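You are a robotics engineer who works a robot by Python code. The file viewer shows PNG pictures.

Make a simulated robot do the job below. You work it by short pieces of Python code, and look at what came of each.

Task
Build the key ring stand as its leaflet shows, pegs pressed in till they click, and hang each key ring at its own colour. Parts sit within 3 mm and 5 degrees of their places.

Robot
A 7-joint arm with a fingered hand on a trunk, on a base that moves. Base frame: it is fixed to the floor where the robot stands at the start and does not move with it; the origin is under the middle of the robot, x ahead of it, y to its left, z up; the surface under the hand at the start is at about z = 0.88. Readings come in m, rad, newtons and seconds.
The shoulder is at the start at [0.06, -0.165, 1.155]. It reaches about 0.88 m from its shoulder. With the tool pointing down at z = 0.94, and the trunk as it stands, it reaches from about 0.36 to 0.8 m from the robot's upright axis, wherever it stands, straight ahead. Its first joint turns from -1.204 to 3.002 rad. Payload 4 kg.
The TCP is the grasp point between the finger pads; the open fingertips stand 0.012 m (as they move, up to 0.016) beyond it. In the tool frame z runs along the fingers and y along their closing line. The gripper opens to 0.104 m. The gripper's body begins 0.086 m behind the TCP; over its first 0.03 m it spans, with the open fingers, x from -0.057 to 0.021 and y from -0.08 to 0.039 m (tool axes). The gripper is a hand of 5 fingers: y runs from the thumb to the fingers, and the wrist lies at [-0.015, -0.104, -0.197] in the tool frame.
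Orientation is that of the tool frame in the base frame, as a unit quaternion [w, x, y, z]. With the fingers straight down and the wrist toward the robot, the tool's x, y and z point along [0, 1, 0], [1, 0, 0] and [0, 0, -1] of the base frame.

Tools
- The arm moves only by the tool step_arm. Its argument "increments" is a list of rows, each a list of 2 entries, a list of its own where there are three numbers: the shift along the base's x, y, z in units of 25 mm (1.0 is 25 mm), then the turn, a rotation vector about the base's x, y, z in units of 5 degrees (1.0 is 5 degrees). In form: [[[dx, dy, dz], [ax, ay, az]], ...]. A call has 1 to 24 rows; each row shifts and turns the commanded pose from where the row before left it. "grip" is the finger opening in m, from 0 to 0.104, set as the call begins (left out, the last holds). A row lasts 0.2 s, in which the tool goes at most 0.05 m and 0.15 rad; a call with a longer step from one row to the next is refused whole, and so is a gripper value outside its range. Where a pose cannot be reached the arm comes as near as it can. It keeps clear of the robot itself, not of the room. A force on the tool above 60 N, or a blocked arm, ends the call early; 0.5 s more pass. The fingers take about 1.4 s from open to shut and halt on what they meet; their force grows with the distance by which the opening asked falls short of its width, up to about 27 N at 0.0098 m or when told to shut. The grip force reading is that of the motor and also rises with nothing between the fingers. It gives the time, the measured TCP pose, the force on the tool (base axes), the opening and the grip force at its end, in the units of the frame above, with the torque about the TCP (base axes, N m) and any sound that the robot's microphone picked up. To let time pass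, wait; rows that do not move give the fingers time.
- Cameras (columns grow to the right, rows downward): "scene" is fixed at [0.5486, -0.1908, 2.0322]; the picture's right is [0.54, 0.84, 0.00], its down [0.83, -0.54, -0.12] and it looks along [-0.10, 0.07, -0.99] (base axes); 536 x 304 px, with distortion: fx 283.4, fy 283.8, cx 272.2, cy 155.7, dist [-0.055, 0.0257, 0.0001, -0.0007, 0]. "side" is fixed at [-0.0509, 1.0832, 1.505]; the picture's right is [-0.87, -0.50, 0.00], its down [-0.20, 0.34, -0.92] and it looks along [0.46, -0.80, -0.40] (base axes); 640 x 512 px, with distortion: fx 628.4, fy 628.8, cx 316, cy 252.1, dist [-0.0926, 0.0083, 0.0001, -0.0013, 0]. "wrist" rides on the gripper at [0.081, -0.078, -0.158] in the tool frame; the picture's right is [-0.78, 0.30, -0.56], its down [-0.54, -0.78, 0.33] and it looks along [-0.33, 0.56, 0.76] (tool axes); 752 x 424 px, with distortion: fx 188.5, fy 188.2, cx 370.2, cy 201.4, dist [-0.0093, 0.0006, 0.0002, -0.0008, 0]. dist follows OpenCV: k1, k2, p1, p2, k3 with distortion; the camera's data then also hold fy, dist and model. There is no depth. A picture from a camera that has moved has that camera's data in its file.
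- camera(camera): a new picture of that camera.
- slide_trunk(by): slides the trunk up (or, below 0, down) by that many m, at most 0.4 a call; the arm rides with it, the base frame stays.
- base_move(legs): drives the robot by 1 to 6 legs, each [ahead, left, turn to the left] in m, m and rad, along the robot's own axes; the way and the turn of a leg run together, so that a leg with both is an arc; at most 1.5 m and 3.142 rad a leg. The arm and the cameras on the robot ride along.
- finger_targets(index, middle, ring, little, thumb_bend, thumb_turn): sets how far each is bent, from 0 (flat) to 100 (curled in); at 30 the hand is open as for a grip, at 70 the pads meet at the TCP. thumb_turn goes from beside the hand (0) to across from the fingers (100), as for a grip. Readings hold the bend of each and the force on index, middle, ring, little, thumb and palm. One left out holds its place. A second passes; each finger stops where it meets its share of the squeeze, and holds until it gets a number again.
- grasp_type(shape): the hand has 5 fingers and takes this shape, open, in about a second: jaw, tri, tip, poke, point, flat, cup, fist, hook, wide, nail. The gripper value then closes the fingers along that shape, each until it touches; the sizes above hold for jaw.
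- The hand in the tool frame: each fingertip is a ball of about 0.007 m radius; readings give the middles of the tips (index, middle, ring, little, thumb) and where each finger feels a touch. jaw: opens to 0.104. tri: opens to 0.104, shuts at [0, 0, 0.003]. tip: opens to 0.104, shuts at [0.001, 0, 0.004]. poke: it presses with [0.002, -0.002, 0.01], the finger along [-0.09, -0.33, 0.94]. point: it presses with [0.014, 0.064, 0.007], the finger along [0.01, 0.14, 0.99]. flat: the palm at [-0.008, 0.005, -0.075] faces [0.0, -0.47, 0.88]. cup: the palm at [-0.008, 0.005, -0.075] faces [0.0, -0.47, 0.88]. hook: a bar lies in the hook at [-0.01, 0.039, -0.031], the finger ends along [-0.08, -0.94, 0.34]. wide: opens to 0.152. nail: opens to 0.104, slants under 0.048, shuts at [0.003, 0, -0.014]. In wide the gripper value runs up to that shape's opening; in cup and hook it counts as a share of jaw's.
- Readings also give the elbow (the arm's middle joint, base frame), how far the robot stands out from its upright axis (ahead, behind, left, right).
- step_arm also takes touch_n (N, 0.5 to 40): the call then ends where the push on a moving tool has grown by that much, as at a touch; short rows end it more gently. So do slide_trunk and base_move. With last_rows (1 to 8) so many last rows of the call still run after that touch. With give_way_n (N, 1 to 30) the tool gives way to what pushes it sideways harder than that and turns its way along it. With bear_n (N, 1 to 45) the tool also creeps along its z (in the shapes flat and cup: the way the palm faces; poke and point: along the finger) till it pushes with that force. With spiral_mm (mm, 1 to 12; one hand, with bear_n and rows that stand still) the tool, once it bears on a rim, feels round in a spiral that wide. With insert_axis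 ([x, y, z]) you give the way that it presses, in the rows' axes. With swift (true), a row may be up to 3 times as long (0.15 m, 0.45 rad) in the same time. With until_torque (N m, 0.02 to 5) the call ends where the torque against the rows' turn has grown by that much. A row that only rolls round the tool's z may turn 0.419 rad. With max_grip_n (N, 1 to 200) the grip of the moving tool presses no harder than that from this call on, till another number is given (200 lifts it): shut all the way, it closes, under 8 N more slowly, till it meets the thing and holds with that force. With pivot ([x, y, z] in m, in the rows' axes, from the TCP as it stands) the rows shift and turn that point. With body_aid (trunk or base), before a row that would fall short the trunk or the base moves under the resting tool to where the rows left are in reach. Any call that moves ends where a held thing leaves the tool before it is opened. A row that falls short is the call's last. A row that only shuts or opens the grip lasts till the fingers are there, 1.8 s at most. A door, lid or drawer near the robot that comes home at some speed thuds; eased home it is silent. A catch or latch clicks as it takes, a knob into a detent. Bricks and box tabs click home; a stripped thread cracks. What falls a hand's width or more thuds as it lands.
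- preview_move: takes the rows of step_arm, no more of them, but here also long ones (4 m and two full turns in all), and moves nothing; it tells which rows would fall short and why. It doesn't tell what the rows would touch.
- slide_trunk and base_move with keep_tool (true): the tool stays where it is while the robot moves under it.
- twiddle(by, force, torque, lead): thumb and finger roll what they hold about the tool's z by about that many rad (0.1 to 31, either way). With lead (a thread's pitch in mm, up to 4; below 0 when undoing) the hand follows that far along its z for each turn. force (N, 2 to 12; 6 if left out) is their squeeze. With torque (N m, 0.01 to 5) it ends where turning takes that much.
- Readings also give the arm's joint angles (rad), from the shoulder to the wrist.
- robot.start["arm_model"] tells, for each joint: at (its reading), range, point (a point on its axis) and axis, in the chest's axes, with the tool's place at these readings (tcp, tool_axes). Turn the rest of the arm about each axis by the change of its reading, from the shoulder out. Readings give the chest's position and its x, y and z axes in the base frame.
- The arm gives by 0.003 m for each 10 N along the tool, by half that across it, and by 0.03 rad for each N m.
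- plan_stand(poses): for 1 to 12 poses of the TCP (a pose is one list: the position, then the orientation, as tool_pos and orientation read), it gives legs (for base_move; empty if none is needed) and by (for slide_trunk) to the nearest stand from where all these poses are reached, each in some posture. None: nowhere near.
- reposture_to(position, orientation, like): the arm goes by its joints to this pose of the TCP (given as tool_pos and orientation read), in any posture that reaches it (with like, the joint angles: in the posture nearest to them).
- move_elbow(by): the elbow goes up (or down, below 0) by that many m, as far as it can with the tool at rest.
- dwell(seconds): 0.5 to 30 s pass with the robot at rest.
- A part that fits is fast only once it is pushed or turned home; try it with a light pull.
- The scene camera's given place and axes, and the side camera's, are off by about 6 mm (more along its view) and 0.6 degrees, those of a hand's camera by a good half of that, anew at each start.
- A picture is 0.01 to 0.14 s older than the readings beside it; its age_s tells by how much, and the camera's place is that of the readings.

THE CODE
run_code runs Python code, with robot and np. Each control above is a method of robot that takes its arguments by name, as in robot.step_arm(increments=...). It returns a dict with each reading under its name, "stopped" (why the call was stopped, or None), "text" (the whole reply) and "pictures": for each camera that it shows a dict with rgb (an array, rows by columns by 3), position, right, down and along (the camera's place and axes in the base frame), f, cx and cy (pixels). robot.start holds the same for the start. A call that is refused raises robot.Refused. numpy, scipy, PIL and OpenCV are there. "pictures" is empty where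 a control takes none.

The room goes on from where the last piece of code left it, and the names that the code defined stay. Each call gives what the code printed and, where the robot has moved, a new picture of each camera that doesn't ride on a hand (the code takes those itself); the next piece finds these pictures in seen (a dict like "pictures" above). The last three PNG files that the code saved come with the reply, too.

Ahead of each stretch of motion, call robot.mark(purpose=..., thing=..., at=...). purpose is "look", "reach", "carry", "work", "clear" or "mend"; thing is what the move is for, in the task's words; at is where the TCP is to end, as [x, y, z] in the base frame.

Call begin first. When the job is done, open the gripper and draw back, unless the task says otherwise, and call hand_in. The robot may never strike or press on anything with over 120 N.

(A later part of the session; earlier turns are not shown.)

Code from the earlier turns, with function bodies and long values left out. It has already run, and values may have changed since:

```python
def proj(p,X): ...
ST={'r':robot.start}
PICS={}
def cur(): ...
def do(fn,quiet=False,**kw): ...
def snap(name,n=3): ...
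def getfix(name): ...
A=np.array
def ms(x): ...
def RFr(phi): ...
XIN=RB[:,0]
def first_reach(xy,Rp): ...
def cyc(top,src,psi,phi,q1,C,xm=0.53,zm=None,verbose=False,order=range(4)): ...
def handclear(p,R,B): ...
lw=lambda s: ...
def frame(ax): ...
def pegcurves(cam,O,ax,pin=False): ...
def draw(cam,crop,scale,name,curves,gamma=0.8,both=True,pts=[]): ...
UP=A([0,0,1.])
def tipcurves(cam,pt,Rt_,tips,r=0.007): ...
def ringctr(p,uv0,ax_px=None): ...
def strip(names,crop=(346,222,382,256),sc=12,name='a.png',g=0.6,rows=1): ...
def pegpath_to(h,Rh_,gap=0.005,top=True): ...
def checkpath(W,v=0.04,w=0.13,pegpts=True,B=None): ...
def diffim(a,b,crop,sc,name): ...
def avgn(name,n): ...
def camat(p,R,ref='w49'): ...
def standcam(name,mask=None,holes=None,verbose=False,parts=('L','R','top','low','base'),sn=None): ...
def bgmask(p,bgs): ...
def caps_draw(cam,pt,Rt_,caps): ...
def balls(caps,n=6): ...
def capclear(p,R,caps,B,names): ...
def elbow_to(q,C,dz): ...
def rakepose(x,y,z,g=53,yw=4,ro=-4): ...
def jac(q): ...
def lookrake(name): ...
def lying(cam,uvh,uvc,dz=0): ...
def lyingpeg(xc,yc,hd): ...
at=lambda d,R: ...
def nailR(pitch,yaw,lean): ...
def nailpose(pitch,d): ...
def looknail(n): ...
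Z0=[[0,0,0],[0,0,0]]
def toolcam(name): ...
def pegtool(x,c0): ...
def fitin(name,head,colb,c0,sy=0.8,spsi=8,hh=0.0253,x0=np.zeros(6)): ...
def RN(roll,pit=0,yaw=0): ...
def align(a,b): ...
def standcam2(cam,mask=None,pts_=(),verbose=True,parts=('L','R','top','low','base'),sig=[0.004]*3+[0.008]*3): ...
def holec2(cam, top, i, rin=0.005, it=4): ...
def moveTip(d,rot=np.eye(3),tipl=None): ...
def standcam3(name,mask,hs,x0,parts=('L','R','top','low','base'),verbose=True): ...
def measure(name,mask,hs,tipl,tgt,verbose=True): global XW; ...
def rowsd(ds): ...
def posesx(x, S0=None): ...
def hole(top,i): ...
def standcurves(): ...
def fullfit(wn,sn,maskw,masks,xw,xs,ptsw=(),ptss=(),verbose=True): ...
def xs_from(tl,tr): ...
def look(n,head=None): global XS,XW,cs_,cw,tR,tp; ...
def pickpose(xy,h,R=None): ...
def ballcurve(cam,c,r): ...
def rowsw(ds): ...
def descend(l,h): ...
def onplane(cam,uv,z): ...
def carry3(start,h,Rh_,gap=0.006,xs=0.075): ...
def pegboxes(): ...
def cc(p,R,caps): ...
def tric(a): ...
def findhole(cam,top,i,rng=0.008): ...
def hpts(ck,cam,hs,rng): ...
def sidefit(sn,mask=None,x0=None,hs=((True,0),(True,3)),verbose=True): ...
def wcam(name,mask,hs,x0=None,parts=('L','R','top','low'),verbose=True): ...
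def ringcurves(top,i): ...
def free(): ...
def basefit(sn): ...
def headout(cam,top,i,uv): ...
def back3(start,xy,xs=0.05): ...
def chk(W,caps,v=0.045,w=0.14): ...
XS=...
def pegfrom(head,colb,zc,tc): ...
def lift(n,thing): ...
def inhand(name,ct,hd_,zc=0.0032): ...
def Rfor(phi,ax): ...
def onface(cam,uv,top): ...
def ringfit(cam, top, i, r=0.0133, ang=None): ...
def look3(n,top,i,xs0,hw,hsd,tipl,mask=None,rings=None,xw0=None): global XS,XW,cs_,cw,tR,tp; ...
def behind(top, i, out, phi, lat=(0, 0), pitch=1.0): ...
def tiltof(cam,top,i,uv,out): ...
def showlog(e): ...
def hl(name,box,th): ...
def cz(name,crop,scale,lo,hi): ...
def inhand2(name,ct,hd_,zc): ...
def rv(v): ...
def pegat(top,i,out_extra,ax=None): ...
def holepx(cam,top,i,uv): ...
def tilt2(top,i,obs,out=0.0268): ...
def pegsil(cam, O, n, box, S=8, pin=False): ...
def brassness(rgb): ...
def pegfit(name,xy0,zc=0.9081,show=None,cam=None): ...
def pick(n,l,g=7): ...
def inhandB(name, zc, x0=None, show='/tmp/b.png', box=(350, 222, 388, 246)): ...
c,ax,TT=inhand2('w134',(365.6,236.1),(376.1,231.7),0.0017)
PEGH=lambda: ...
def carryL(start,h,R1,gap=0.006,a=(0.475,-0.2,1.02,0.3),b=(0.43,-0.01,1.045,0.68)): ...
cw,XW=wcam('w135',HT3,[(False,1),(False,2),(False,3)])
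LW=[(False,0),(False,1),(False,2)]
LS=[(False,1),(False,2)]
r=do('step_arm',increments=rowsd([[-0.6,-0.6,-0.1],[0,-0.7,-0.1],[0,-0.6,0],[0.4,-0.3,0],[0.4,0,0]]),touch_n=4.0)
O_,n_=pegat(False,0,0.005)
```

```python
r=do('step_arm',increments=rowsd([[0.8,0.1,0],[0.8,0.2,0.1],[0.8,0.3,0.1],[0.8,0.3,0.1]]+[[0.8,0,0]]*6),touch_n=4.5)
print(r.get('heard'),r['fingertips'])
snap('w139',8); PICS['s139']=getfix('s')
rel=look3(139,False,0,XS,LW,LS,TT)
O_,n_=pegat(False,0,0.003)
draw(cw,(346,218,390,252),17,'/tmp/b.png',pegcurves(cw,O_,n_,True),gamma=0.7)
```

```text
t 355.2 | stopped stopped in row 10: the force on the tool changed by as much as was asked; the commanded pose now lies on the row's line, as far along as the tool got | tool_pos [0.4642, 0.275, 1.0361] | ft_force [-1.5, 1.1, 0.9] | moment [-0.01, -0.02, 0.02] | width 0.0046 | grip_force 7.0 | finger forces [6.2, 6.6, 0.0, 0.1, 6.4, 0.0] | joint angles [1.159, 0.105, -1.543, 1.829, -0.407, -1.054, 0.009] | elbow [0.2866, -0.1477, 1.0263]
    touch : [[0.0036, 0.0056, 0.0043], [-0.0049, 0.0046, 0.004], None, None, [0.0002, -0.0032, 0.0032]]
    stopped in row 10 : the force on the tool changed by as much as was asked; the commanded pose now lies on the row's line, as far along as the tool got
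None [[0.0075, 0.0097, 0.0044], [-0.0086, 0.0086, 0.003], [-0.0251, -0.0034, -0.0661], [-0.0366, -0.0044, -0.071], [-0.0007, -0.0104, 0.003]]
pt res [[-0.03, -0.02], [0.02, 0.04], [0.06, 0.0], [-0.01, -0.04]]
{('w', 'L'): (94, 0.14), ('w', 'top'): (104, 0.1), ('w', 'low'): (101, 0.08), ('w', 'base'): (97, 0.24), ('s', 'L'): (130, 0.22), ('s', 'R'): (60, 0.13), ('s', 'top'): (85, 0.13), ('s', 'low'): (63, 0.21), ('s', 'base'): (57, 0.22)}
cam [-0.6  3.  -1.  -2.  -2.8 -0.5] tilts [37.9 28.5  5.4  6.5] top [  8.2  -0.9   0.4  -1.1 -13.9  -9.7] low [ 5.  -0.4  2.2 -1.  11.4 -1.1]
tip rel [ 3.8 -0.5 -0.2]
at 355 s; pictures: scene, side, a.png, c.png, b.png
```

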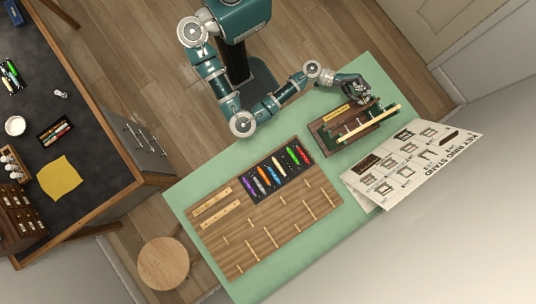

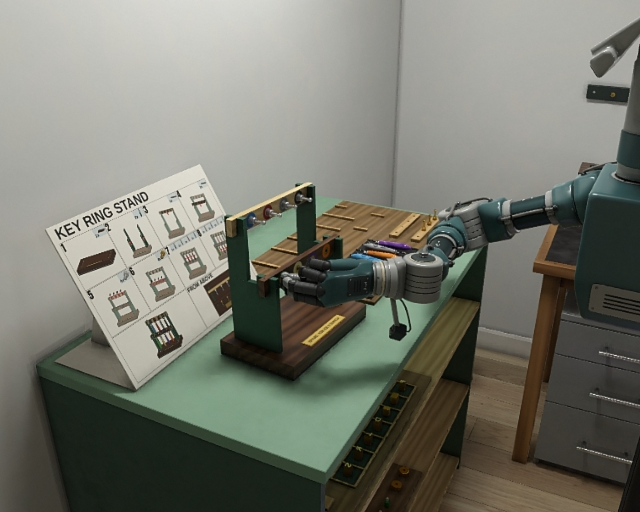

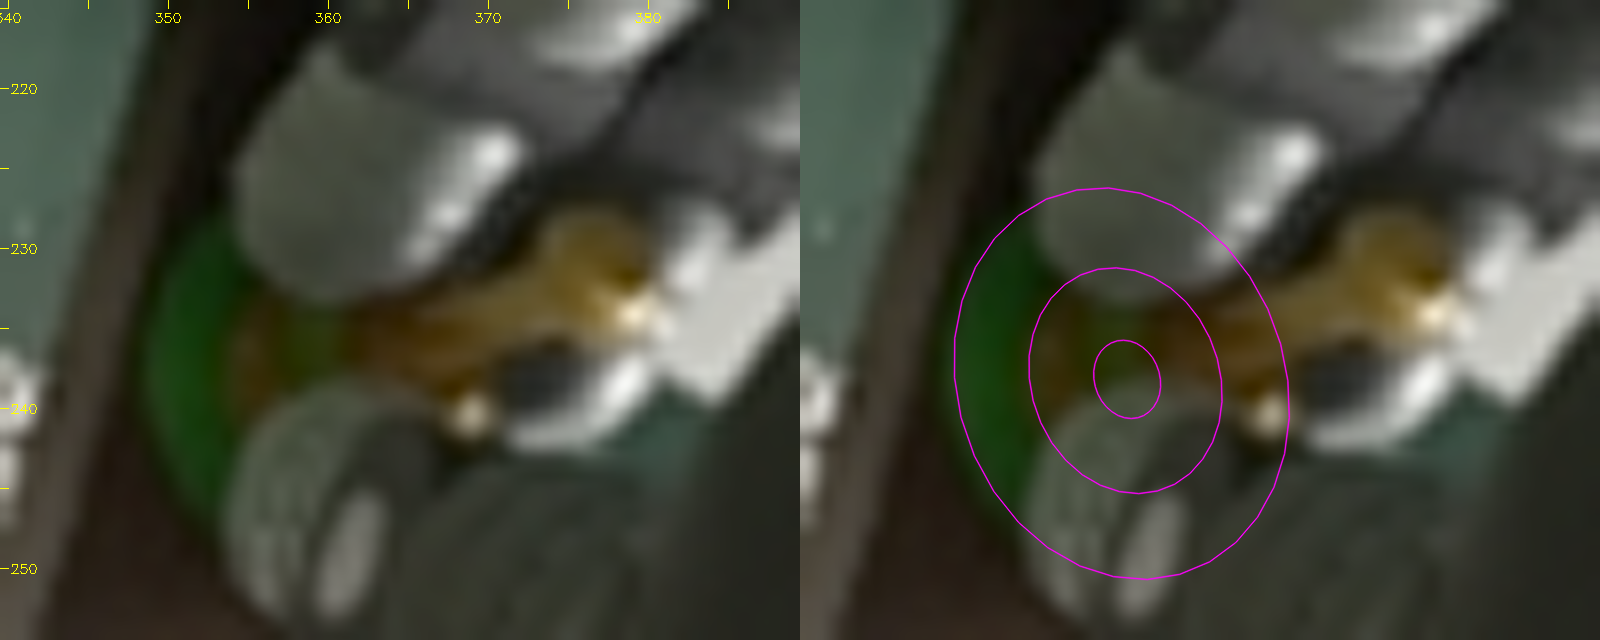

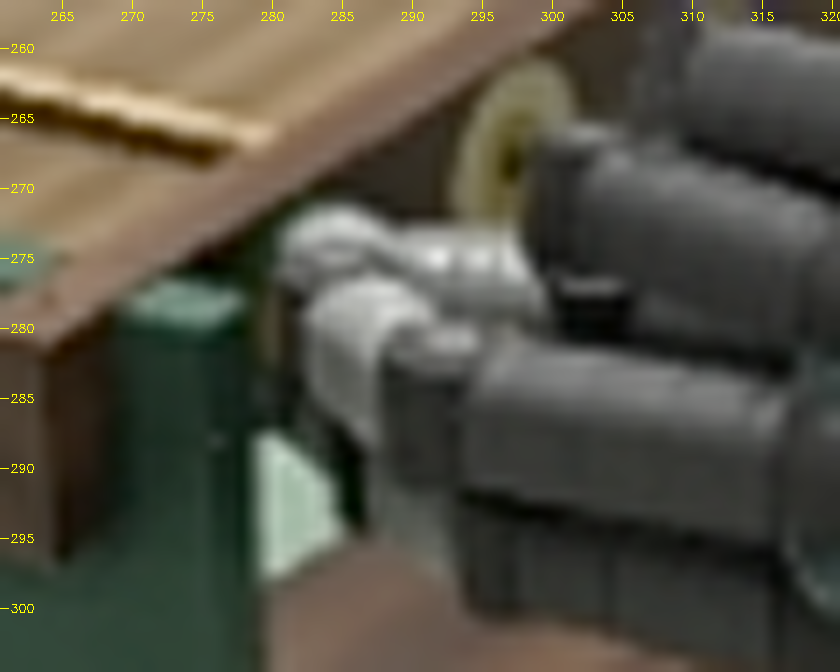

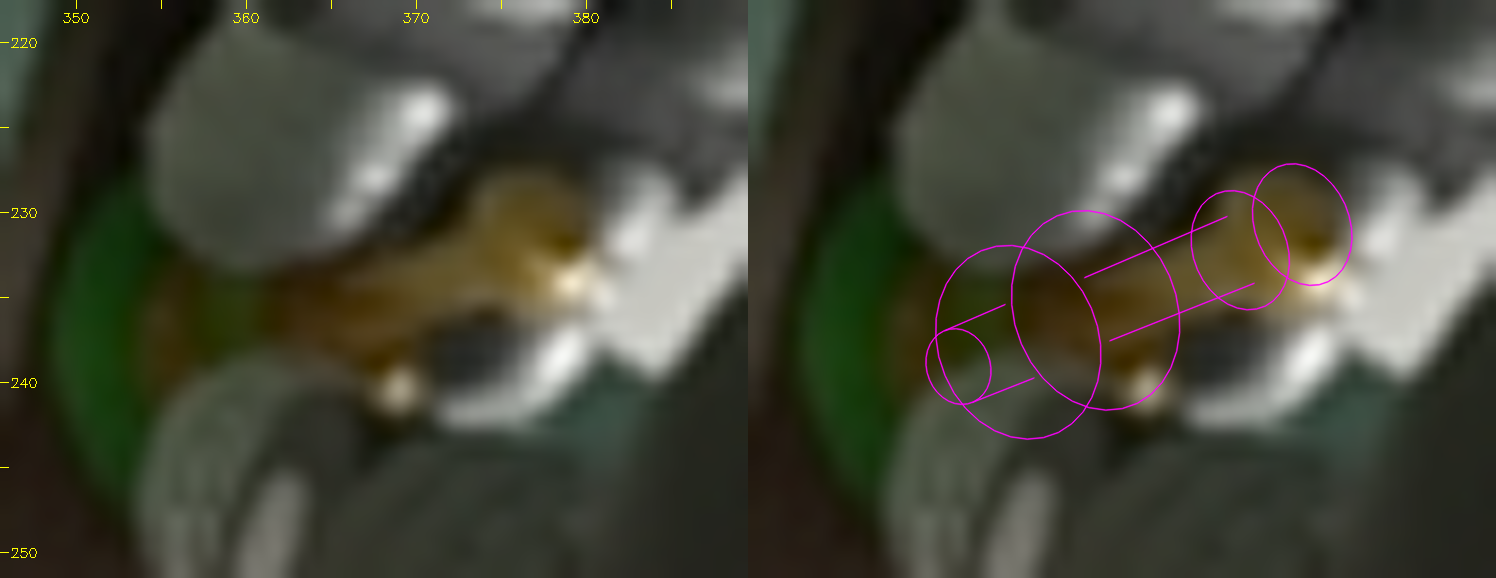

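```python
r=do('step_arm',increments=rowsd([[-1.0,0,-0.4],[-1.7,0.1,-0.85],[-1.7,0.1,-0.85],[-1.2,0,-0.5]]))
r=do('step_arm',increments=[Z0],grip=0.016)
print(r['fingertips'],r.get('heard'))
snap('w140',8); PICS['s140']=getfix('s')
CTS=A([0.0002,0.003,0.0118])
rel=look3(140,False,0,xs_from(0.002,0.0),LW,LS,CTS)
O_,n_=pegat(False,0,0.0025)
draw(cw,(346,218,390,252),17,'/tmp/b.png',pegcurves(cw,O_,n_,True),gamma=0.7)
```

```text
t 356.1 | stopped None | tool_pos [0.461, 0.2763, 1.0331] | ft_force [-0.9, 0.6, 0.2] | moment [0.0, 0.02, 0.06] | width 0.0046 | grip_force 7.0 | finger forces [5.8, 6.5, 0.0, 0.0, 6.4, 0.0] | joint angles [1.15, 0.103, -1.546, 1.838, -0.414, -1.066, 0.007] | elbow [0.2918, -0.1495, 1.0224]
    touch : [[0.0037, 0.0065, 0.004], [-0.0047, 0.0041, 0.005], None, None, [-0.0002, -0.0039, 0.0031]]
t 357.3 | stopped None | tool_pos [0.4612, 0.2762, 1.0331] | ft_force [0.3, -0.1, 0.7] | moment [-0.01, 0.01, 0.0] | width 0.0146 | grip_force 0.0 | finger forces [0.2, 0.4, 0.0, 0.1, 0.1, 0.1] | joint angles [1.15, 0.101, -1.546, 1.838, -0.414, -1.066, 0.007] | elbow [0.2918, -0.1495, 1.0224]
    mean force : [-0.54, 0.18, 0.02]
    touch : [None, [-0.0084, 0.0342, 0.0004], None, None, None]
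[[0.008, 0.0152, 0.0045], [-0.0093, 0.0139, 0.0038], [-0.0251, -0.0034, -0.0661], [-0.0366, -0.0044, -0.071], [0.0001, -0.015, 0.0034]] None
pt res [[-0.01, -0.06], [-0.01, 0.09], [-0.02, -0.07], [-0.04, -0.08], [0.07, 0.04]]
{('w', 'L'): (118, 0.21), ('w', 'top'): (97, 0.1), ('w', 'low'): (116, 0.1), ('w', 'base'): (96, 0.16), ('s', 'L'): (133, 0.24), ('s', 'R'): (60, 0.16), ('s', 'top'): (87, 0.15), ('s', 'low'): (63, 0.21), ('s', 'base'): (56, 0.23)}
cam [-1.6  2.8  0.2 -1.5 -2.   0. ] tilts [ -1.1   0.4 -18.  -14.7] top [  0.3   4.3  -0.2  -1.4 -25.2  -5. ] low [ 0.1  1.8 -0.4 -1.7 -6.1  1.2]
tip rel [-1.1  0.7  0.4]
at 357 s; pictures: scene, side, a.png, c.png, b.png
```

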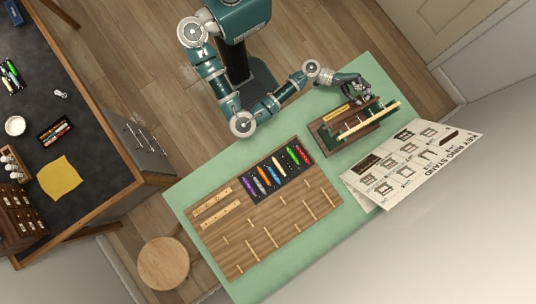

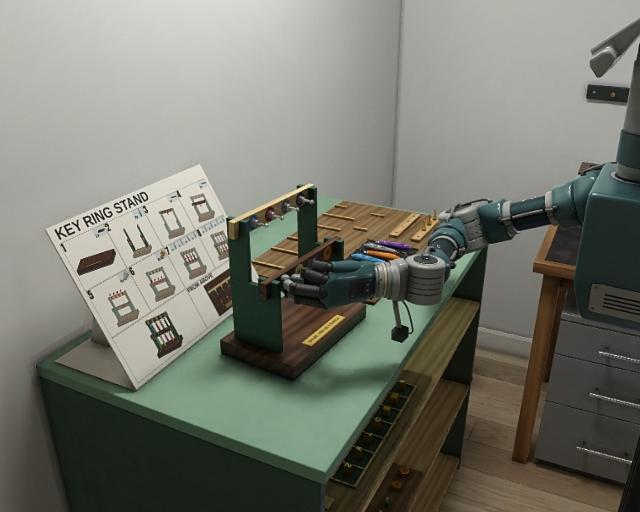

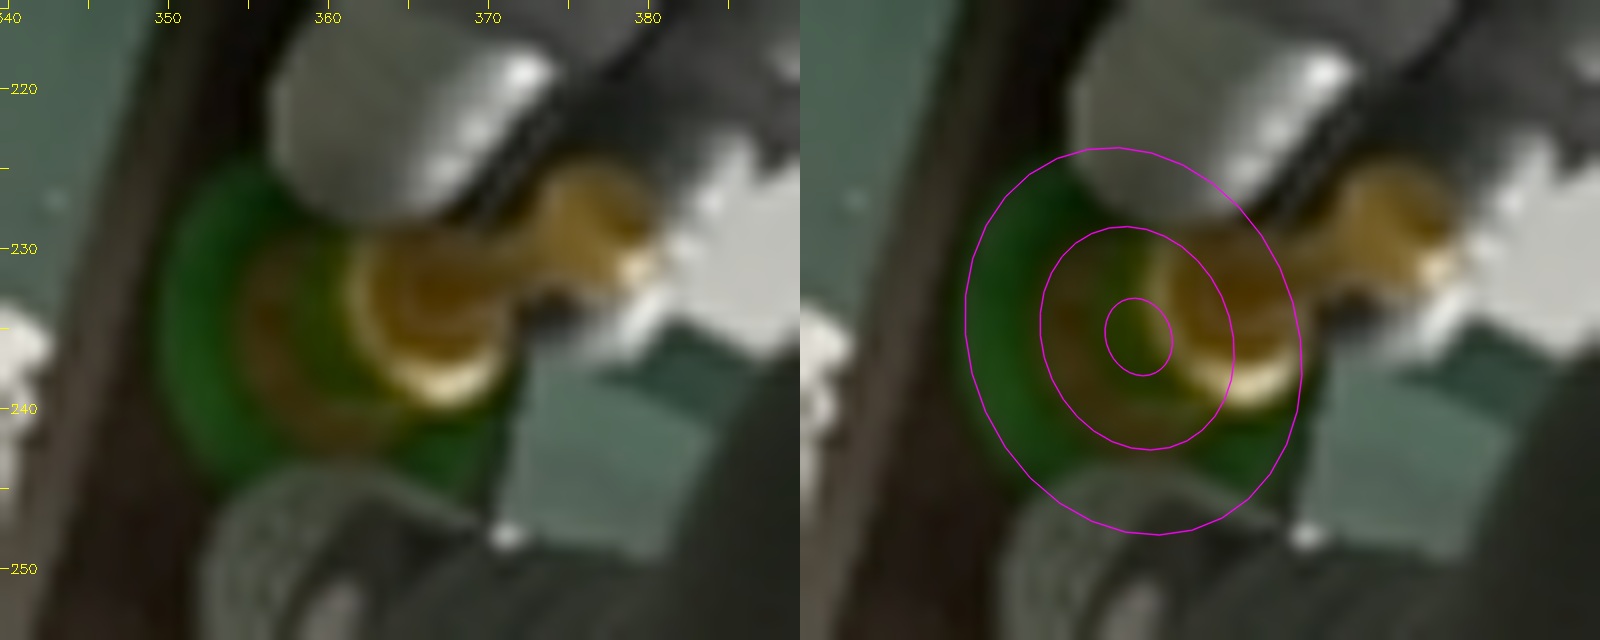

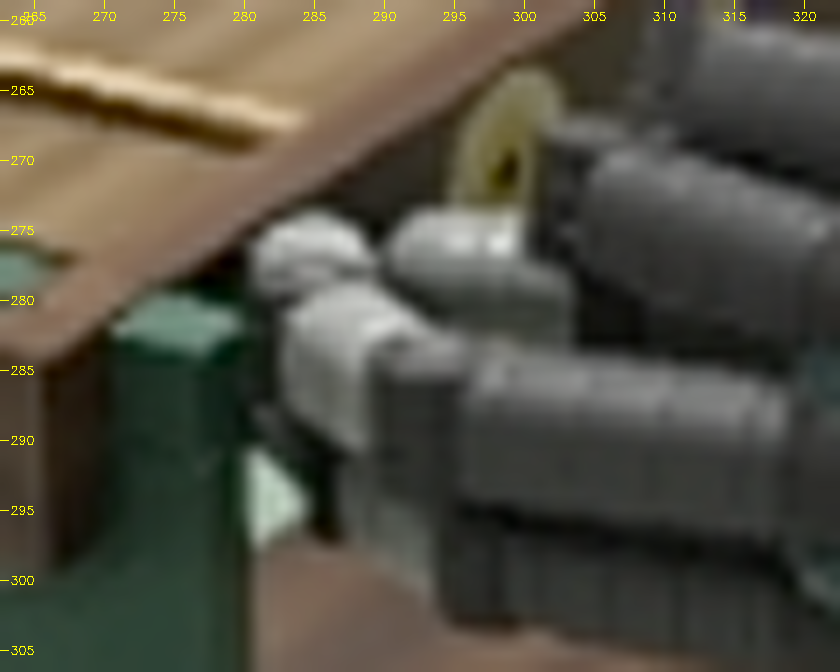

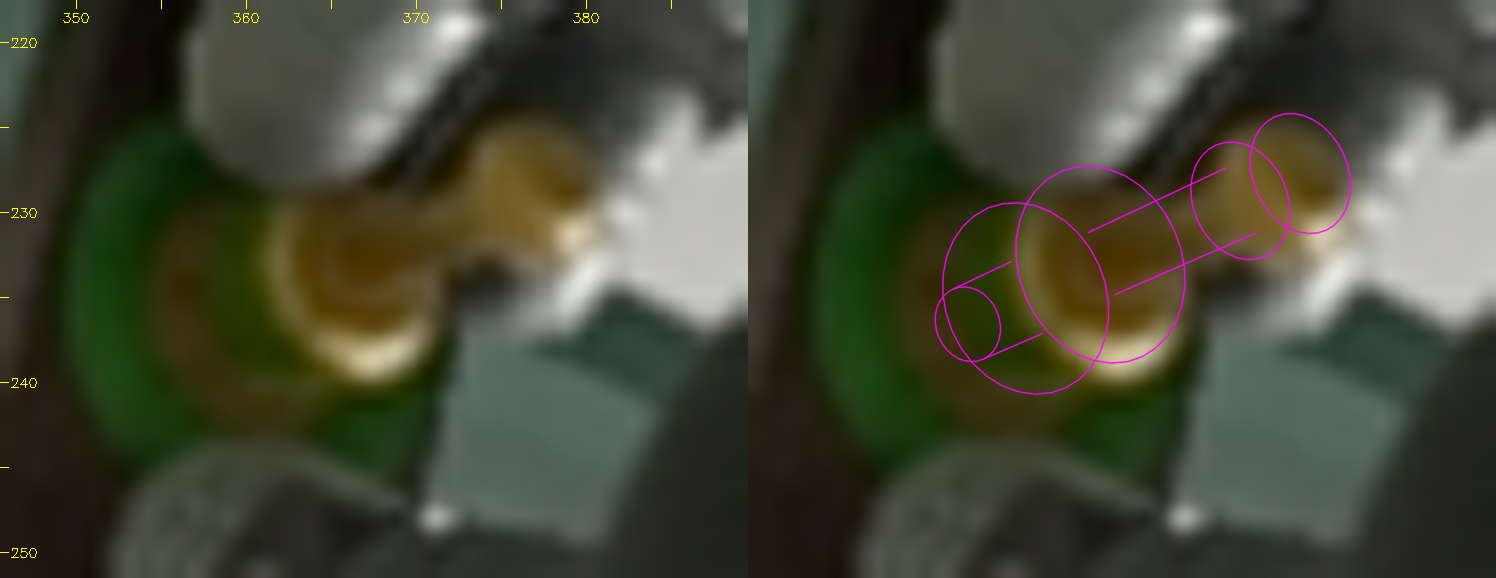

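```python
r=do('step_arm',increments=rowsd([[-3,-0.3,0],[-4,-0.5,-0.2],[-3.5,-1.0,-0.2],[-1.6,-0.7,0]]))
snap('w141',8); PICS['s141']=getfix('s')
rel=look3(141,False,0,xs_from(0.0,0.0),LW,LS,CTS)
O_,n_=pegat(False,0,0.002)
draw(cw,(346,218,390,252),17,'/tmp/b.png',pegcurves(cw,O_,n_,True),gamma=0.7)
```

```text
t 358.6 | stopped None | tool_pos [0.4485, 0.2727, 1.0338] | ft_force [0.3, 0.2, 0.6] | moment [0.06, 0.01, -0.02] | width 0.0159 | grip_force 0.0 | finger forces [0.1, 0.0, 0.0, 0.0, 0.0, 0.1] | joint angles [1.138, 0.105, -1.553, 1.876, -0.422, -1.1, -0.007] | elbow [0.2887, -0.1474, 1.0196]
pt res [[-0.02, -0.08], [-0.01, 0.08], [0.02, -0.01], [0.03, -0.08], [0.07, 0.01]]
{('w', 'L'): (117, 0.11), ('w', 'R'): (30, 0.1), ('w', 'top'): (97, 0.13), ('w', 'low'): (117, 0.08), ('w', 'base'): (93, 0.13), ('s', 'L'): (145, 0.22), ('s', 'R'): (60, 0.14), ('s', 'top'): (84, 0.15), ('s', 'low'): (61, 0.14), ('s', 'base'): (52, 0.23)}
cam [-2.1  3.1 -0.7 -1.8 -0.9 -2.2] tilts [-0.9  0.5  0.4  1.1] top [  0.3   0.4  -0.3  -1.8 -22.4  -6.1] low [ 0.  -0.5 -0.5 -0.9 -4.1 -3. ]
tip rel [-13.7   0.2   0. ]
at 359 s; pictures: scene, side, a.png, c.png, b.png
```

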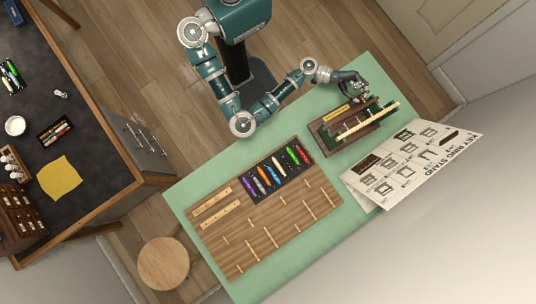

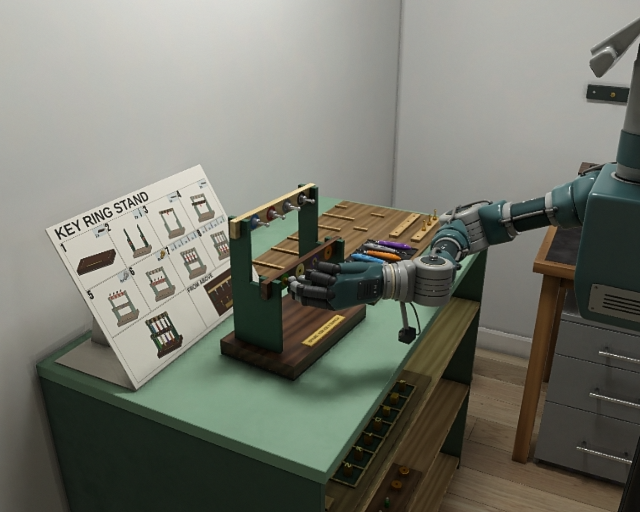

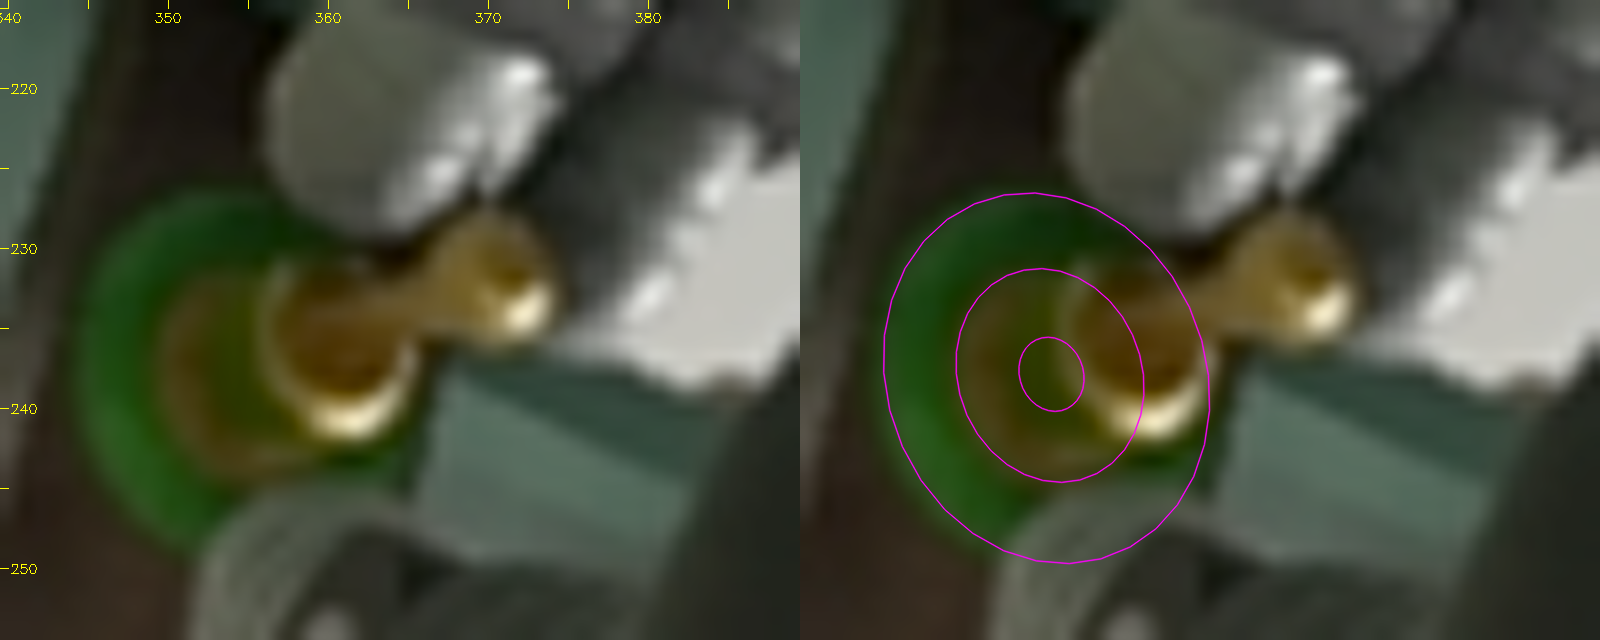

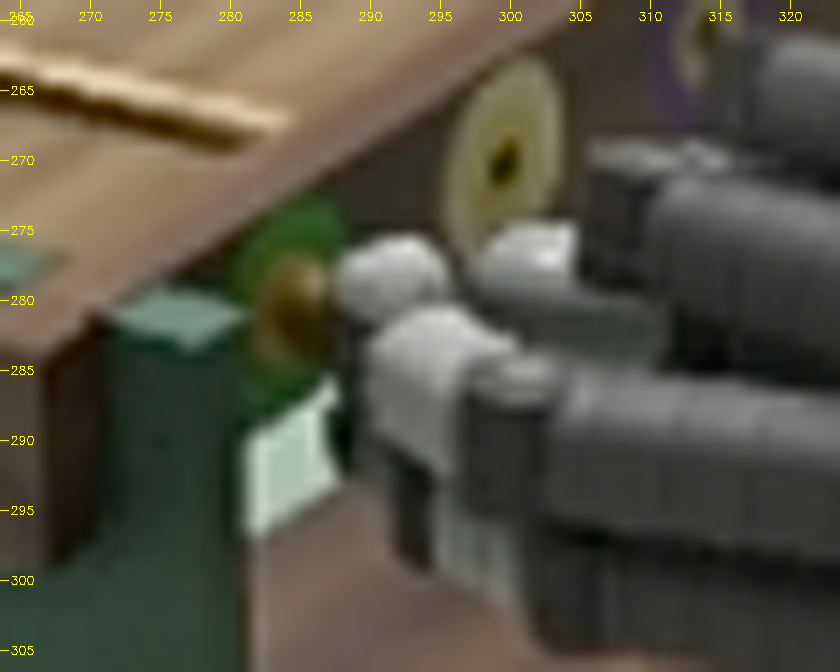

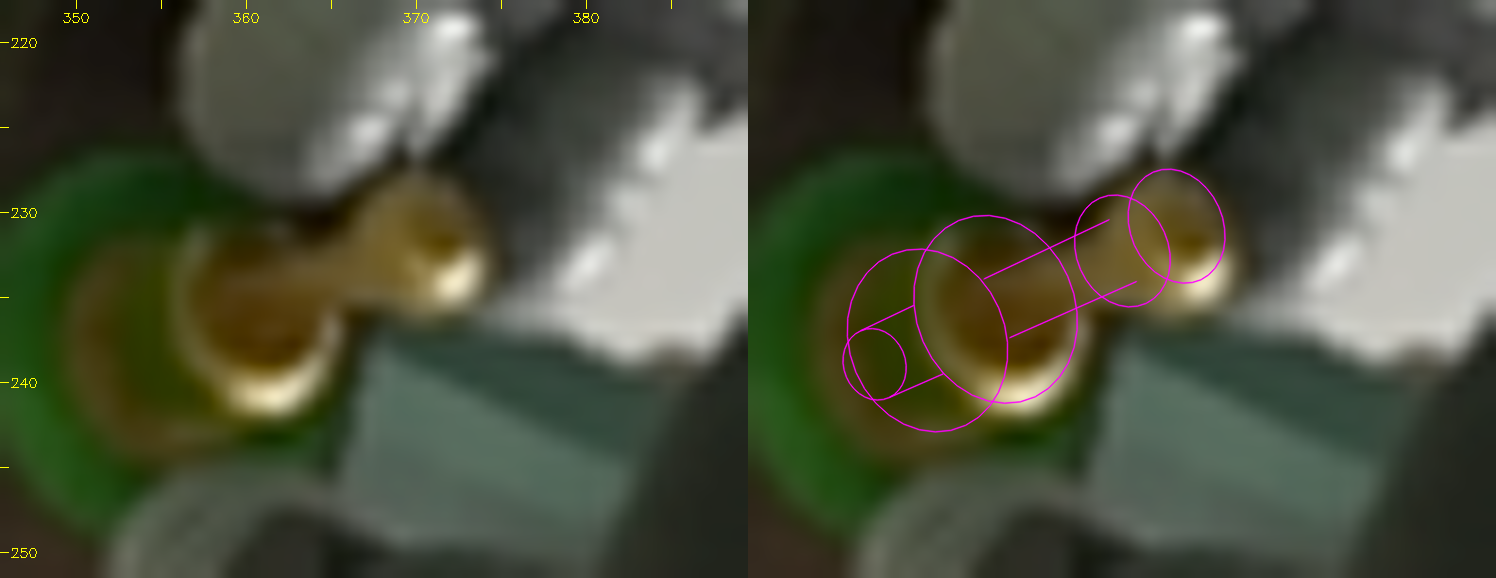

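```python
r=do('step_arm',increments=[Z0,Z0,Z0],grip=0.0,max_grip_n=3)
r=do('step_arm',increments=rowsd([[1.4,-0.5,0],[1.5,-0.4,0]]+[[1.2,0,0.68]]*4+[[1.1,0,0.08]]*8),touch_n=9.0)
print(r.get('heard'),r['fingertips'])
snap('w142',8); PICS['s142']=getfix('s')
rel=look3(142,False,0,xs_from(0.037,0.028),LW,LS,CTS)
O_,n_=pegat(False,0,0.0)
draw(cw,(346,218,390,252),17,'/tmp/b.png',pegcurves(cw,O_,n_,True),gamma=0.7)
```

```text
t 360.2 | stopped None | tool_pos [0.4487, 0.2727, 1.0337] | ft_force [1.0, -1.1, 0.4] | moment [0.0, 0.0, -0.01] | width 0.0 | grip_force 3.4 | finger forces [0.0, 0.4, 0.0, 0.1, 0.0, 0.0] | joint angles [1.138, 0.105, -1.552, 1.876, -0.422, -1.1, -0.005] | elbow [0.2887, -0.1474, 1.0196]
    mean force : [0.06, -0.09, -0.23]
    touch : [None, [-0.0035, 0.0052, 0.0019], None, None, None]
t 363.6 | stopped None | tool_pos [0.4608, 0.2726, 1.0366] | ft_force [-7.3, 0.1, 0.5] | moment [-0.01, -0.05, 0.01] | width 0.0 | grip_force 3.2 | finger forces [5.7, 3.1, 0.1, 0.0, 0.0, 0.0] | joint angles [1.15, 0.112, -1.536, 1.845, -0.405, -1.054, -0.002] | elbow [0.287, -0.1546, 1.0226]
    touch : [[0.0058, 0.0016, 0.0066], [-0.0048, 0.003, 0.0086], None, None, None]
    heard : snap
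snap [[0.009, 0.0025, 0.0044], [-0.0091, 0.0008, 0.0017], [-0.0255, -0.0064, -0.0602], [-0.0359, -0.0074, -0.0663], [-0.0004, -0.0051, 0.0019]]
pt res [[-0.04, -0.01], [-0.06, 0.0], [-0.03, 0.05], [0.09, -0.05], [-0.04, -0.01]]
{('w', 'L'): (103, 0.12), ('w', 'top'): (107, 0.07), ('w', 'low'): (99, 0.07), ('w', 'base'): (95, 0.24), ('s', 'L'): (126, 0.17), ('s', 'R'): (64, 0.1), ('s', 'top'): (88, 0.09), ('s', 'low'): (68, 0.24), ('s', 'base'): (55, 0.23)}
cam [-2.   3.  -0.3 -0.2 -5.1  1.4] tilts [36.4 29.1 -7.9 -3.7] top [  7.9   1.8   0.4   0.2   2.  -10.7] low [ 5.2  0.6  2.4  0.8 16.8 -1.3]
tip rel [-6.3 -0.5  0.9]
at 364 s; pictures: scene, side, a.png, c.png, b.png
```

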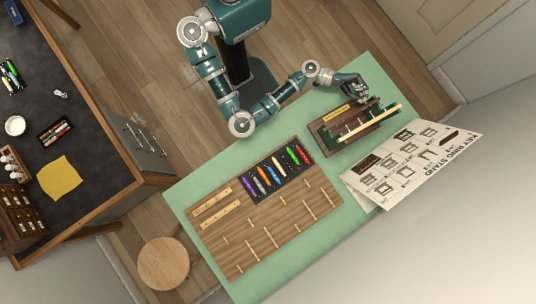

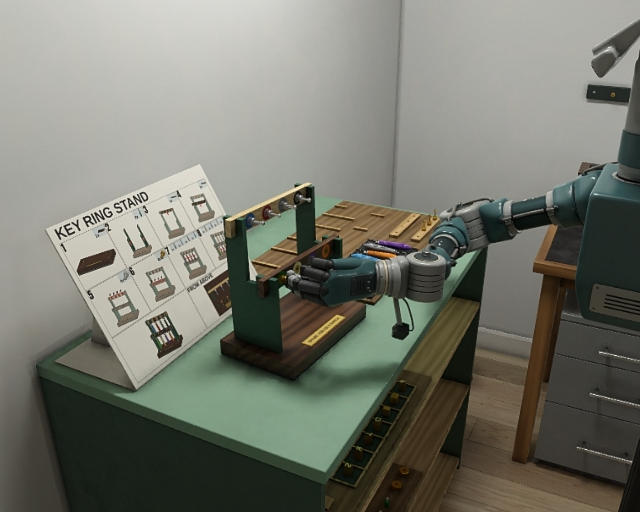

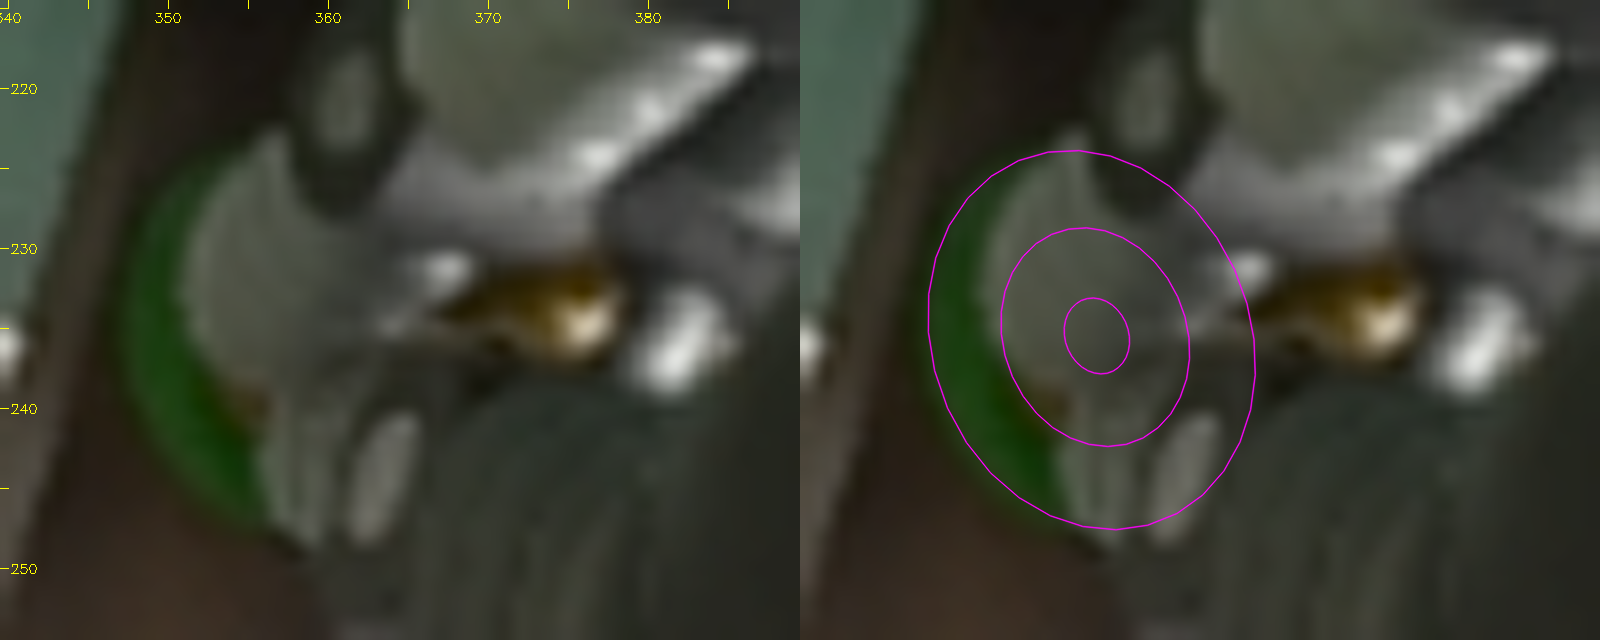

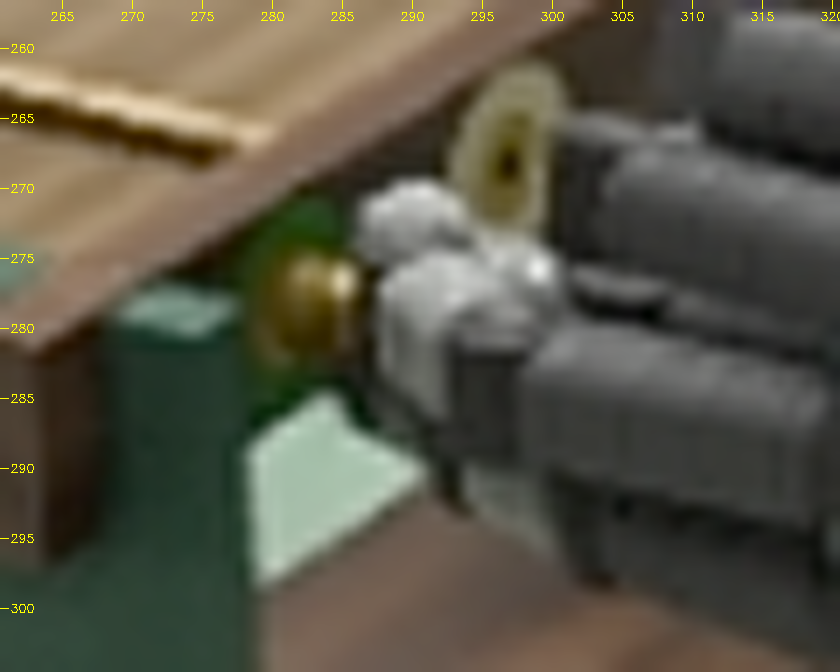

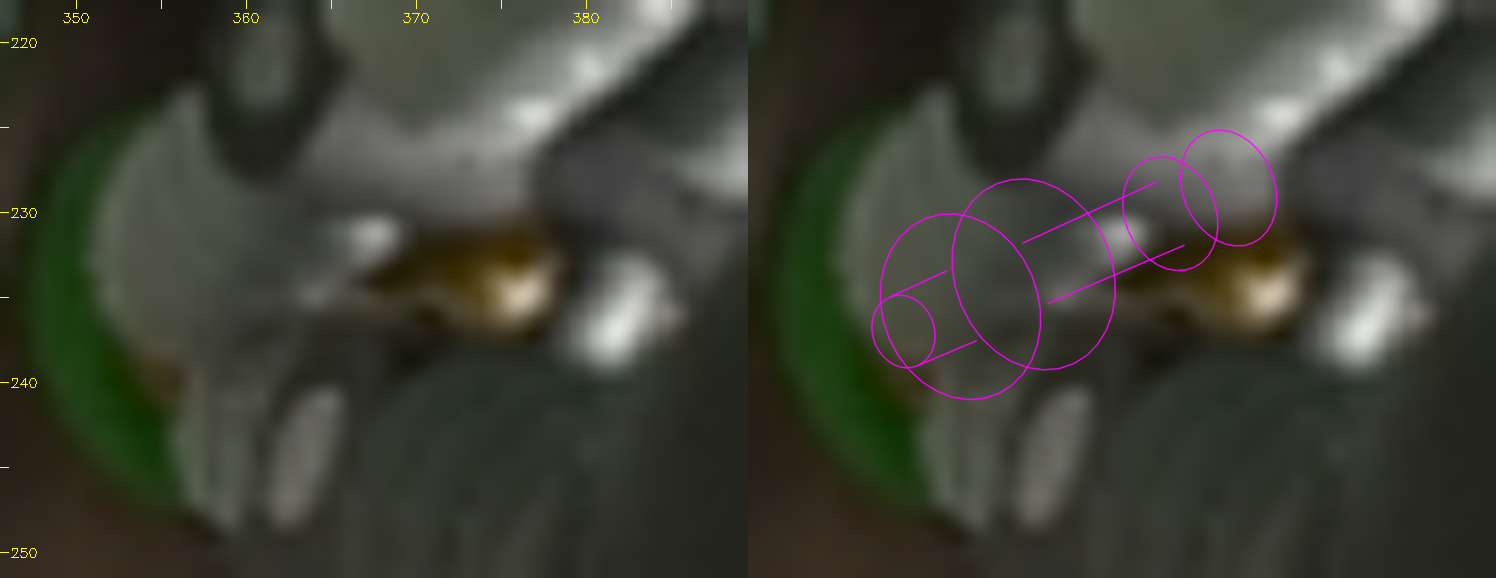

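```python
tiltof(cw,False,0,(374.2,232.7),0.0268)
r=do('step_arm',increments=rowsd([[0,1.0,-0.2],[0,1.2,-0.3],[0,1.0,-0.2]]))
print(r.get('heard'),r['fingertips'])
snap('w143',8); PICS['s143']=getfix('s')
rel=look3(143,False,0,XS,LW,LS,CTS)
O_,n_=pegat(False,0,0.0)
draw(cw,(346,218,390,252),17,'/tmp/b.png',pegcurves(cw,O_,n_,True),gamma=0.7)
print(proj(cw,O_+n_*0.0268))
```

```text
head offset y,z mm [-2.7  2.8] tilt 8.2
t 364.5 | stopped None | tool_pos [0.4641, 0.2749, 1.0365] | ft_force [-5.4, -1.0, 0.4] | moment [0.01, -0.04, 0.0] | width 0.0 | grip_force 2.9 | finger forces [5.8, 2.9, 0.0, 0.0, 0.1, 0.0] | joint angles [1.15, 0.103, -1.536, 1.834, -0.407, -1.054, -0.002] | elbow [0.2888, -0.1497, 1.0191]
    touch : [[0.0047, 0.0003, 0.0063], [-0.0055, 0.0023, 0.0077], None, None, None]
None [[0.009, 0.0025, 0.0044], [-0.0091, 0.0008, 0.0017], [-0.0255, -0.0064, -0.0602], [-0.0359, -0.0074, -0.0663], [-0.0004, -0.0051, 0.0019]]
pt res [[-0.09, -0.09], [-0.01, 0.05], [0.0, 0.06], [-0.02, -0.03], [-0.02, -0.03]]
{('w', 'L'): (103, 0.15), ('w', 'top'): (110, 0.1), ('w', 'low'): (103, 0.09), ('w', 'base'): (97, 0.29), ('s', 'L'): (120, 0.2), ('s', 'R'): (62, 0.11), ('s', 'top'): (86, 0.1), ('s', 'low'): (63, 0.11), ('s', 'base'): (55, 0.23)}
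cam [-1.7  1.9 -0.4  0.1 -2.7  1. ] tilts [ 36.6  29.9 -13.9  -8.9] top [  8.1   3.3   0.5  -0.   -5.  -12.2] low [ 5.   1.6  2.2  0.9 20.8 -3.6]
tip rel [-4.9  0.5  1. ]
[373.1534 229.6875]
at 365 s; pictures: scene, side, a.png, c.png, b.png
```

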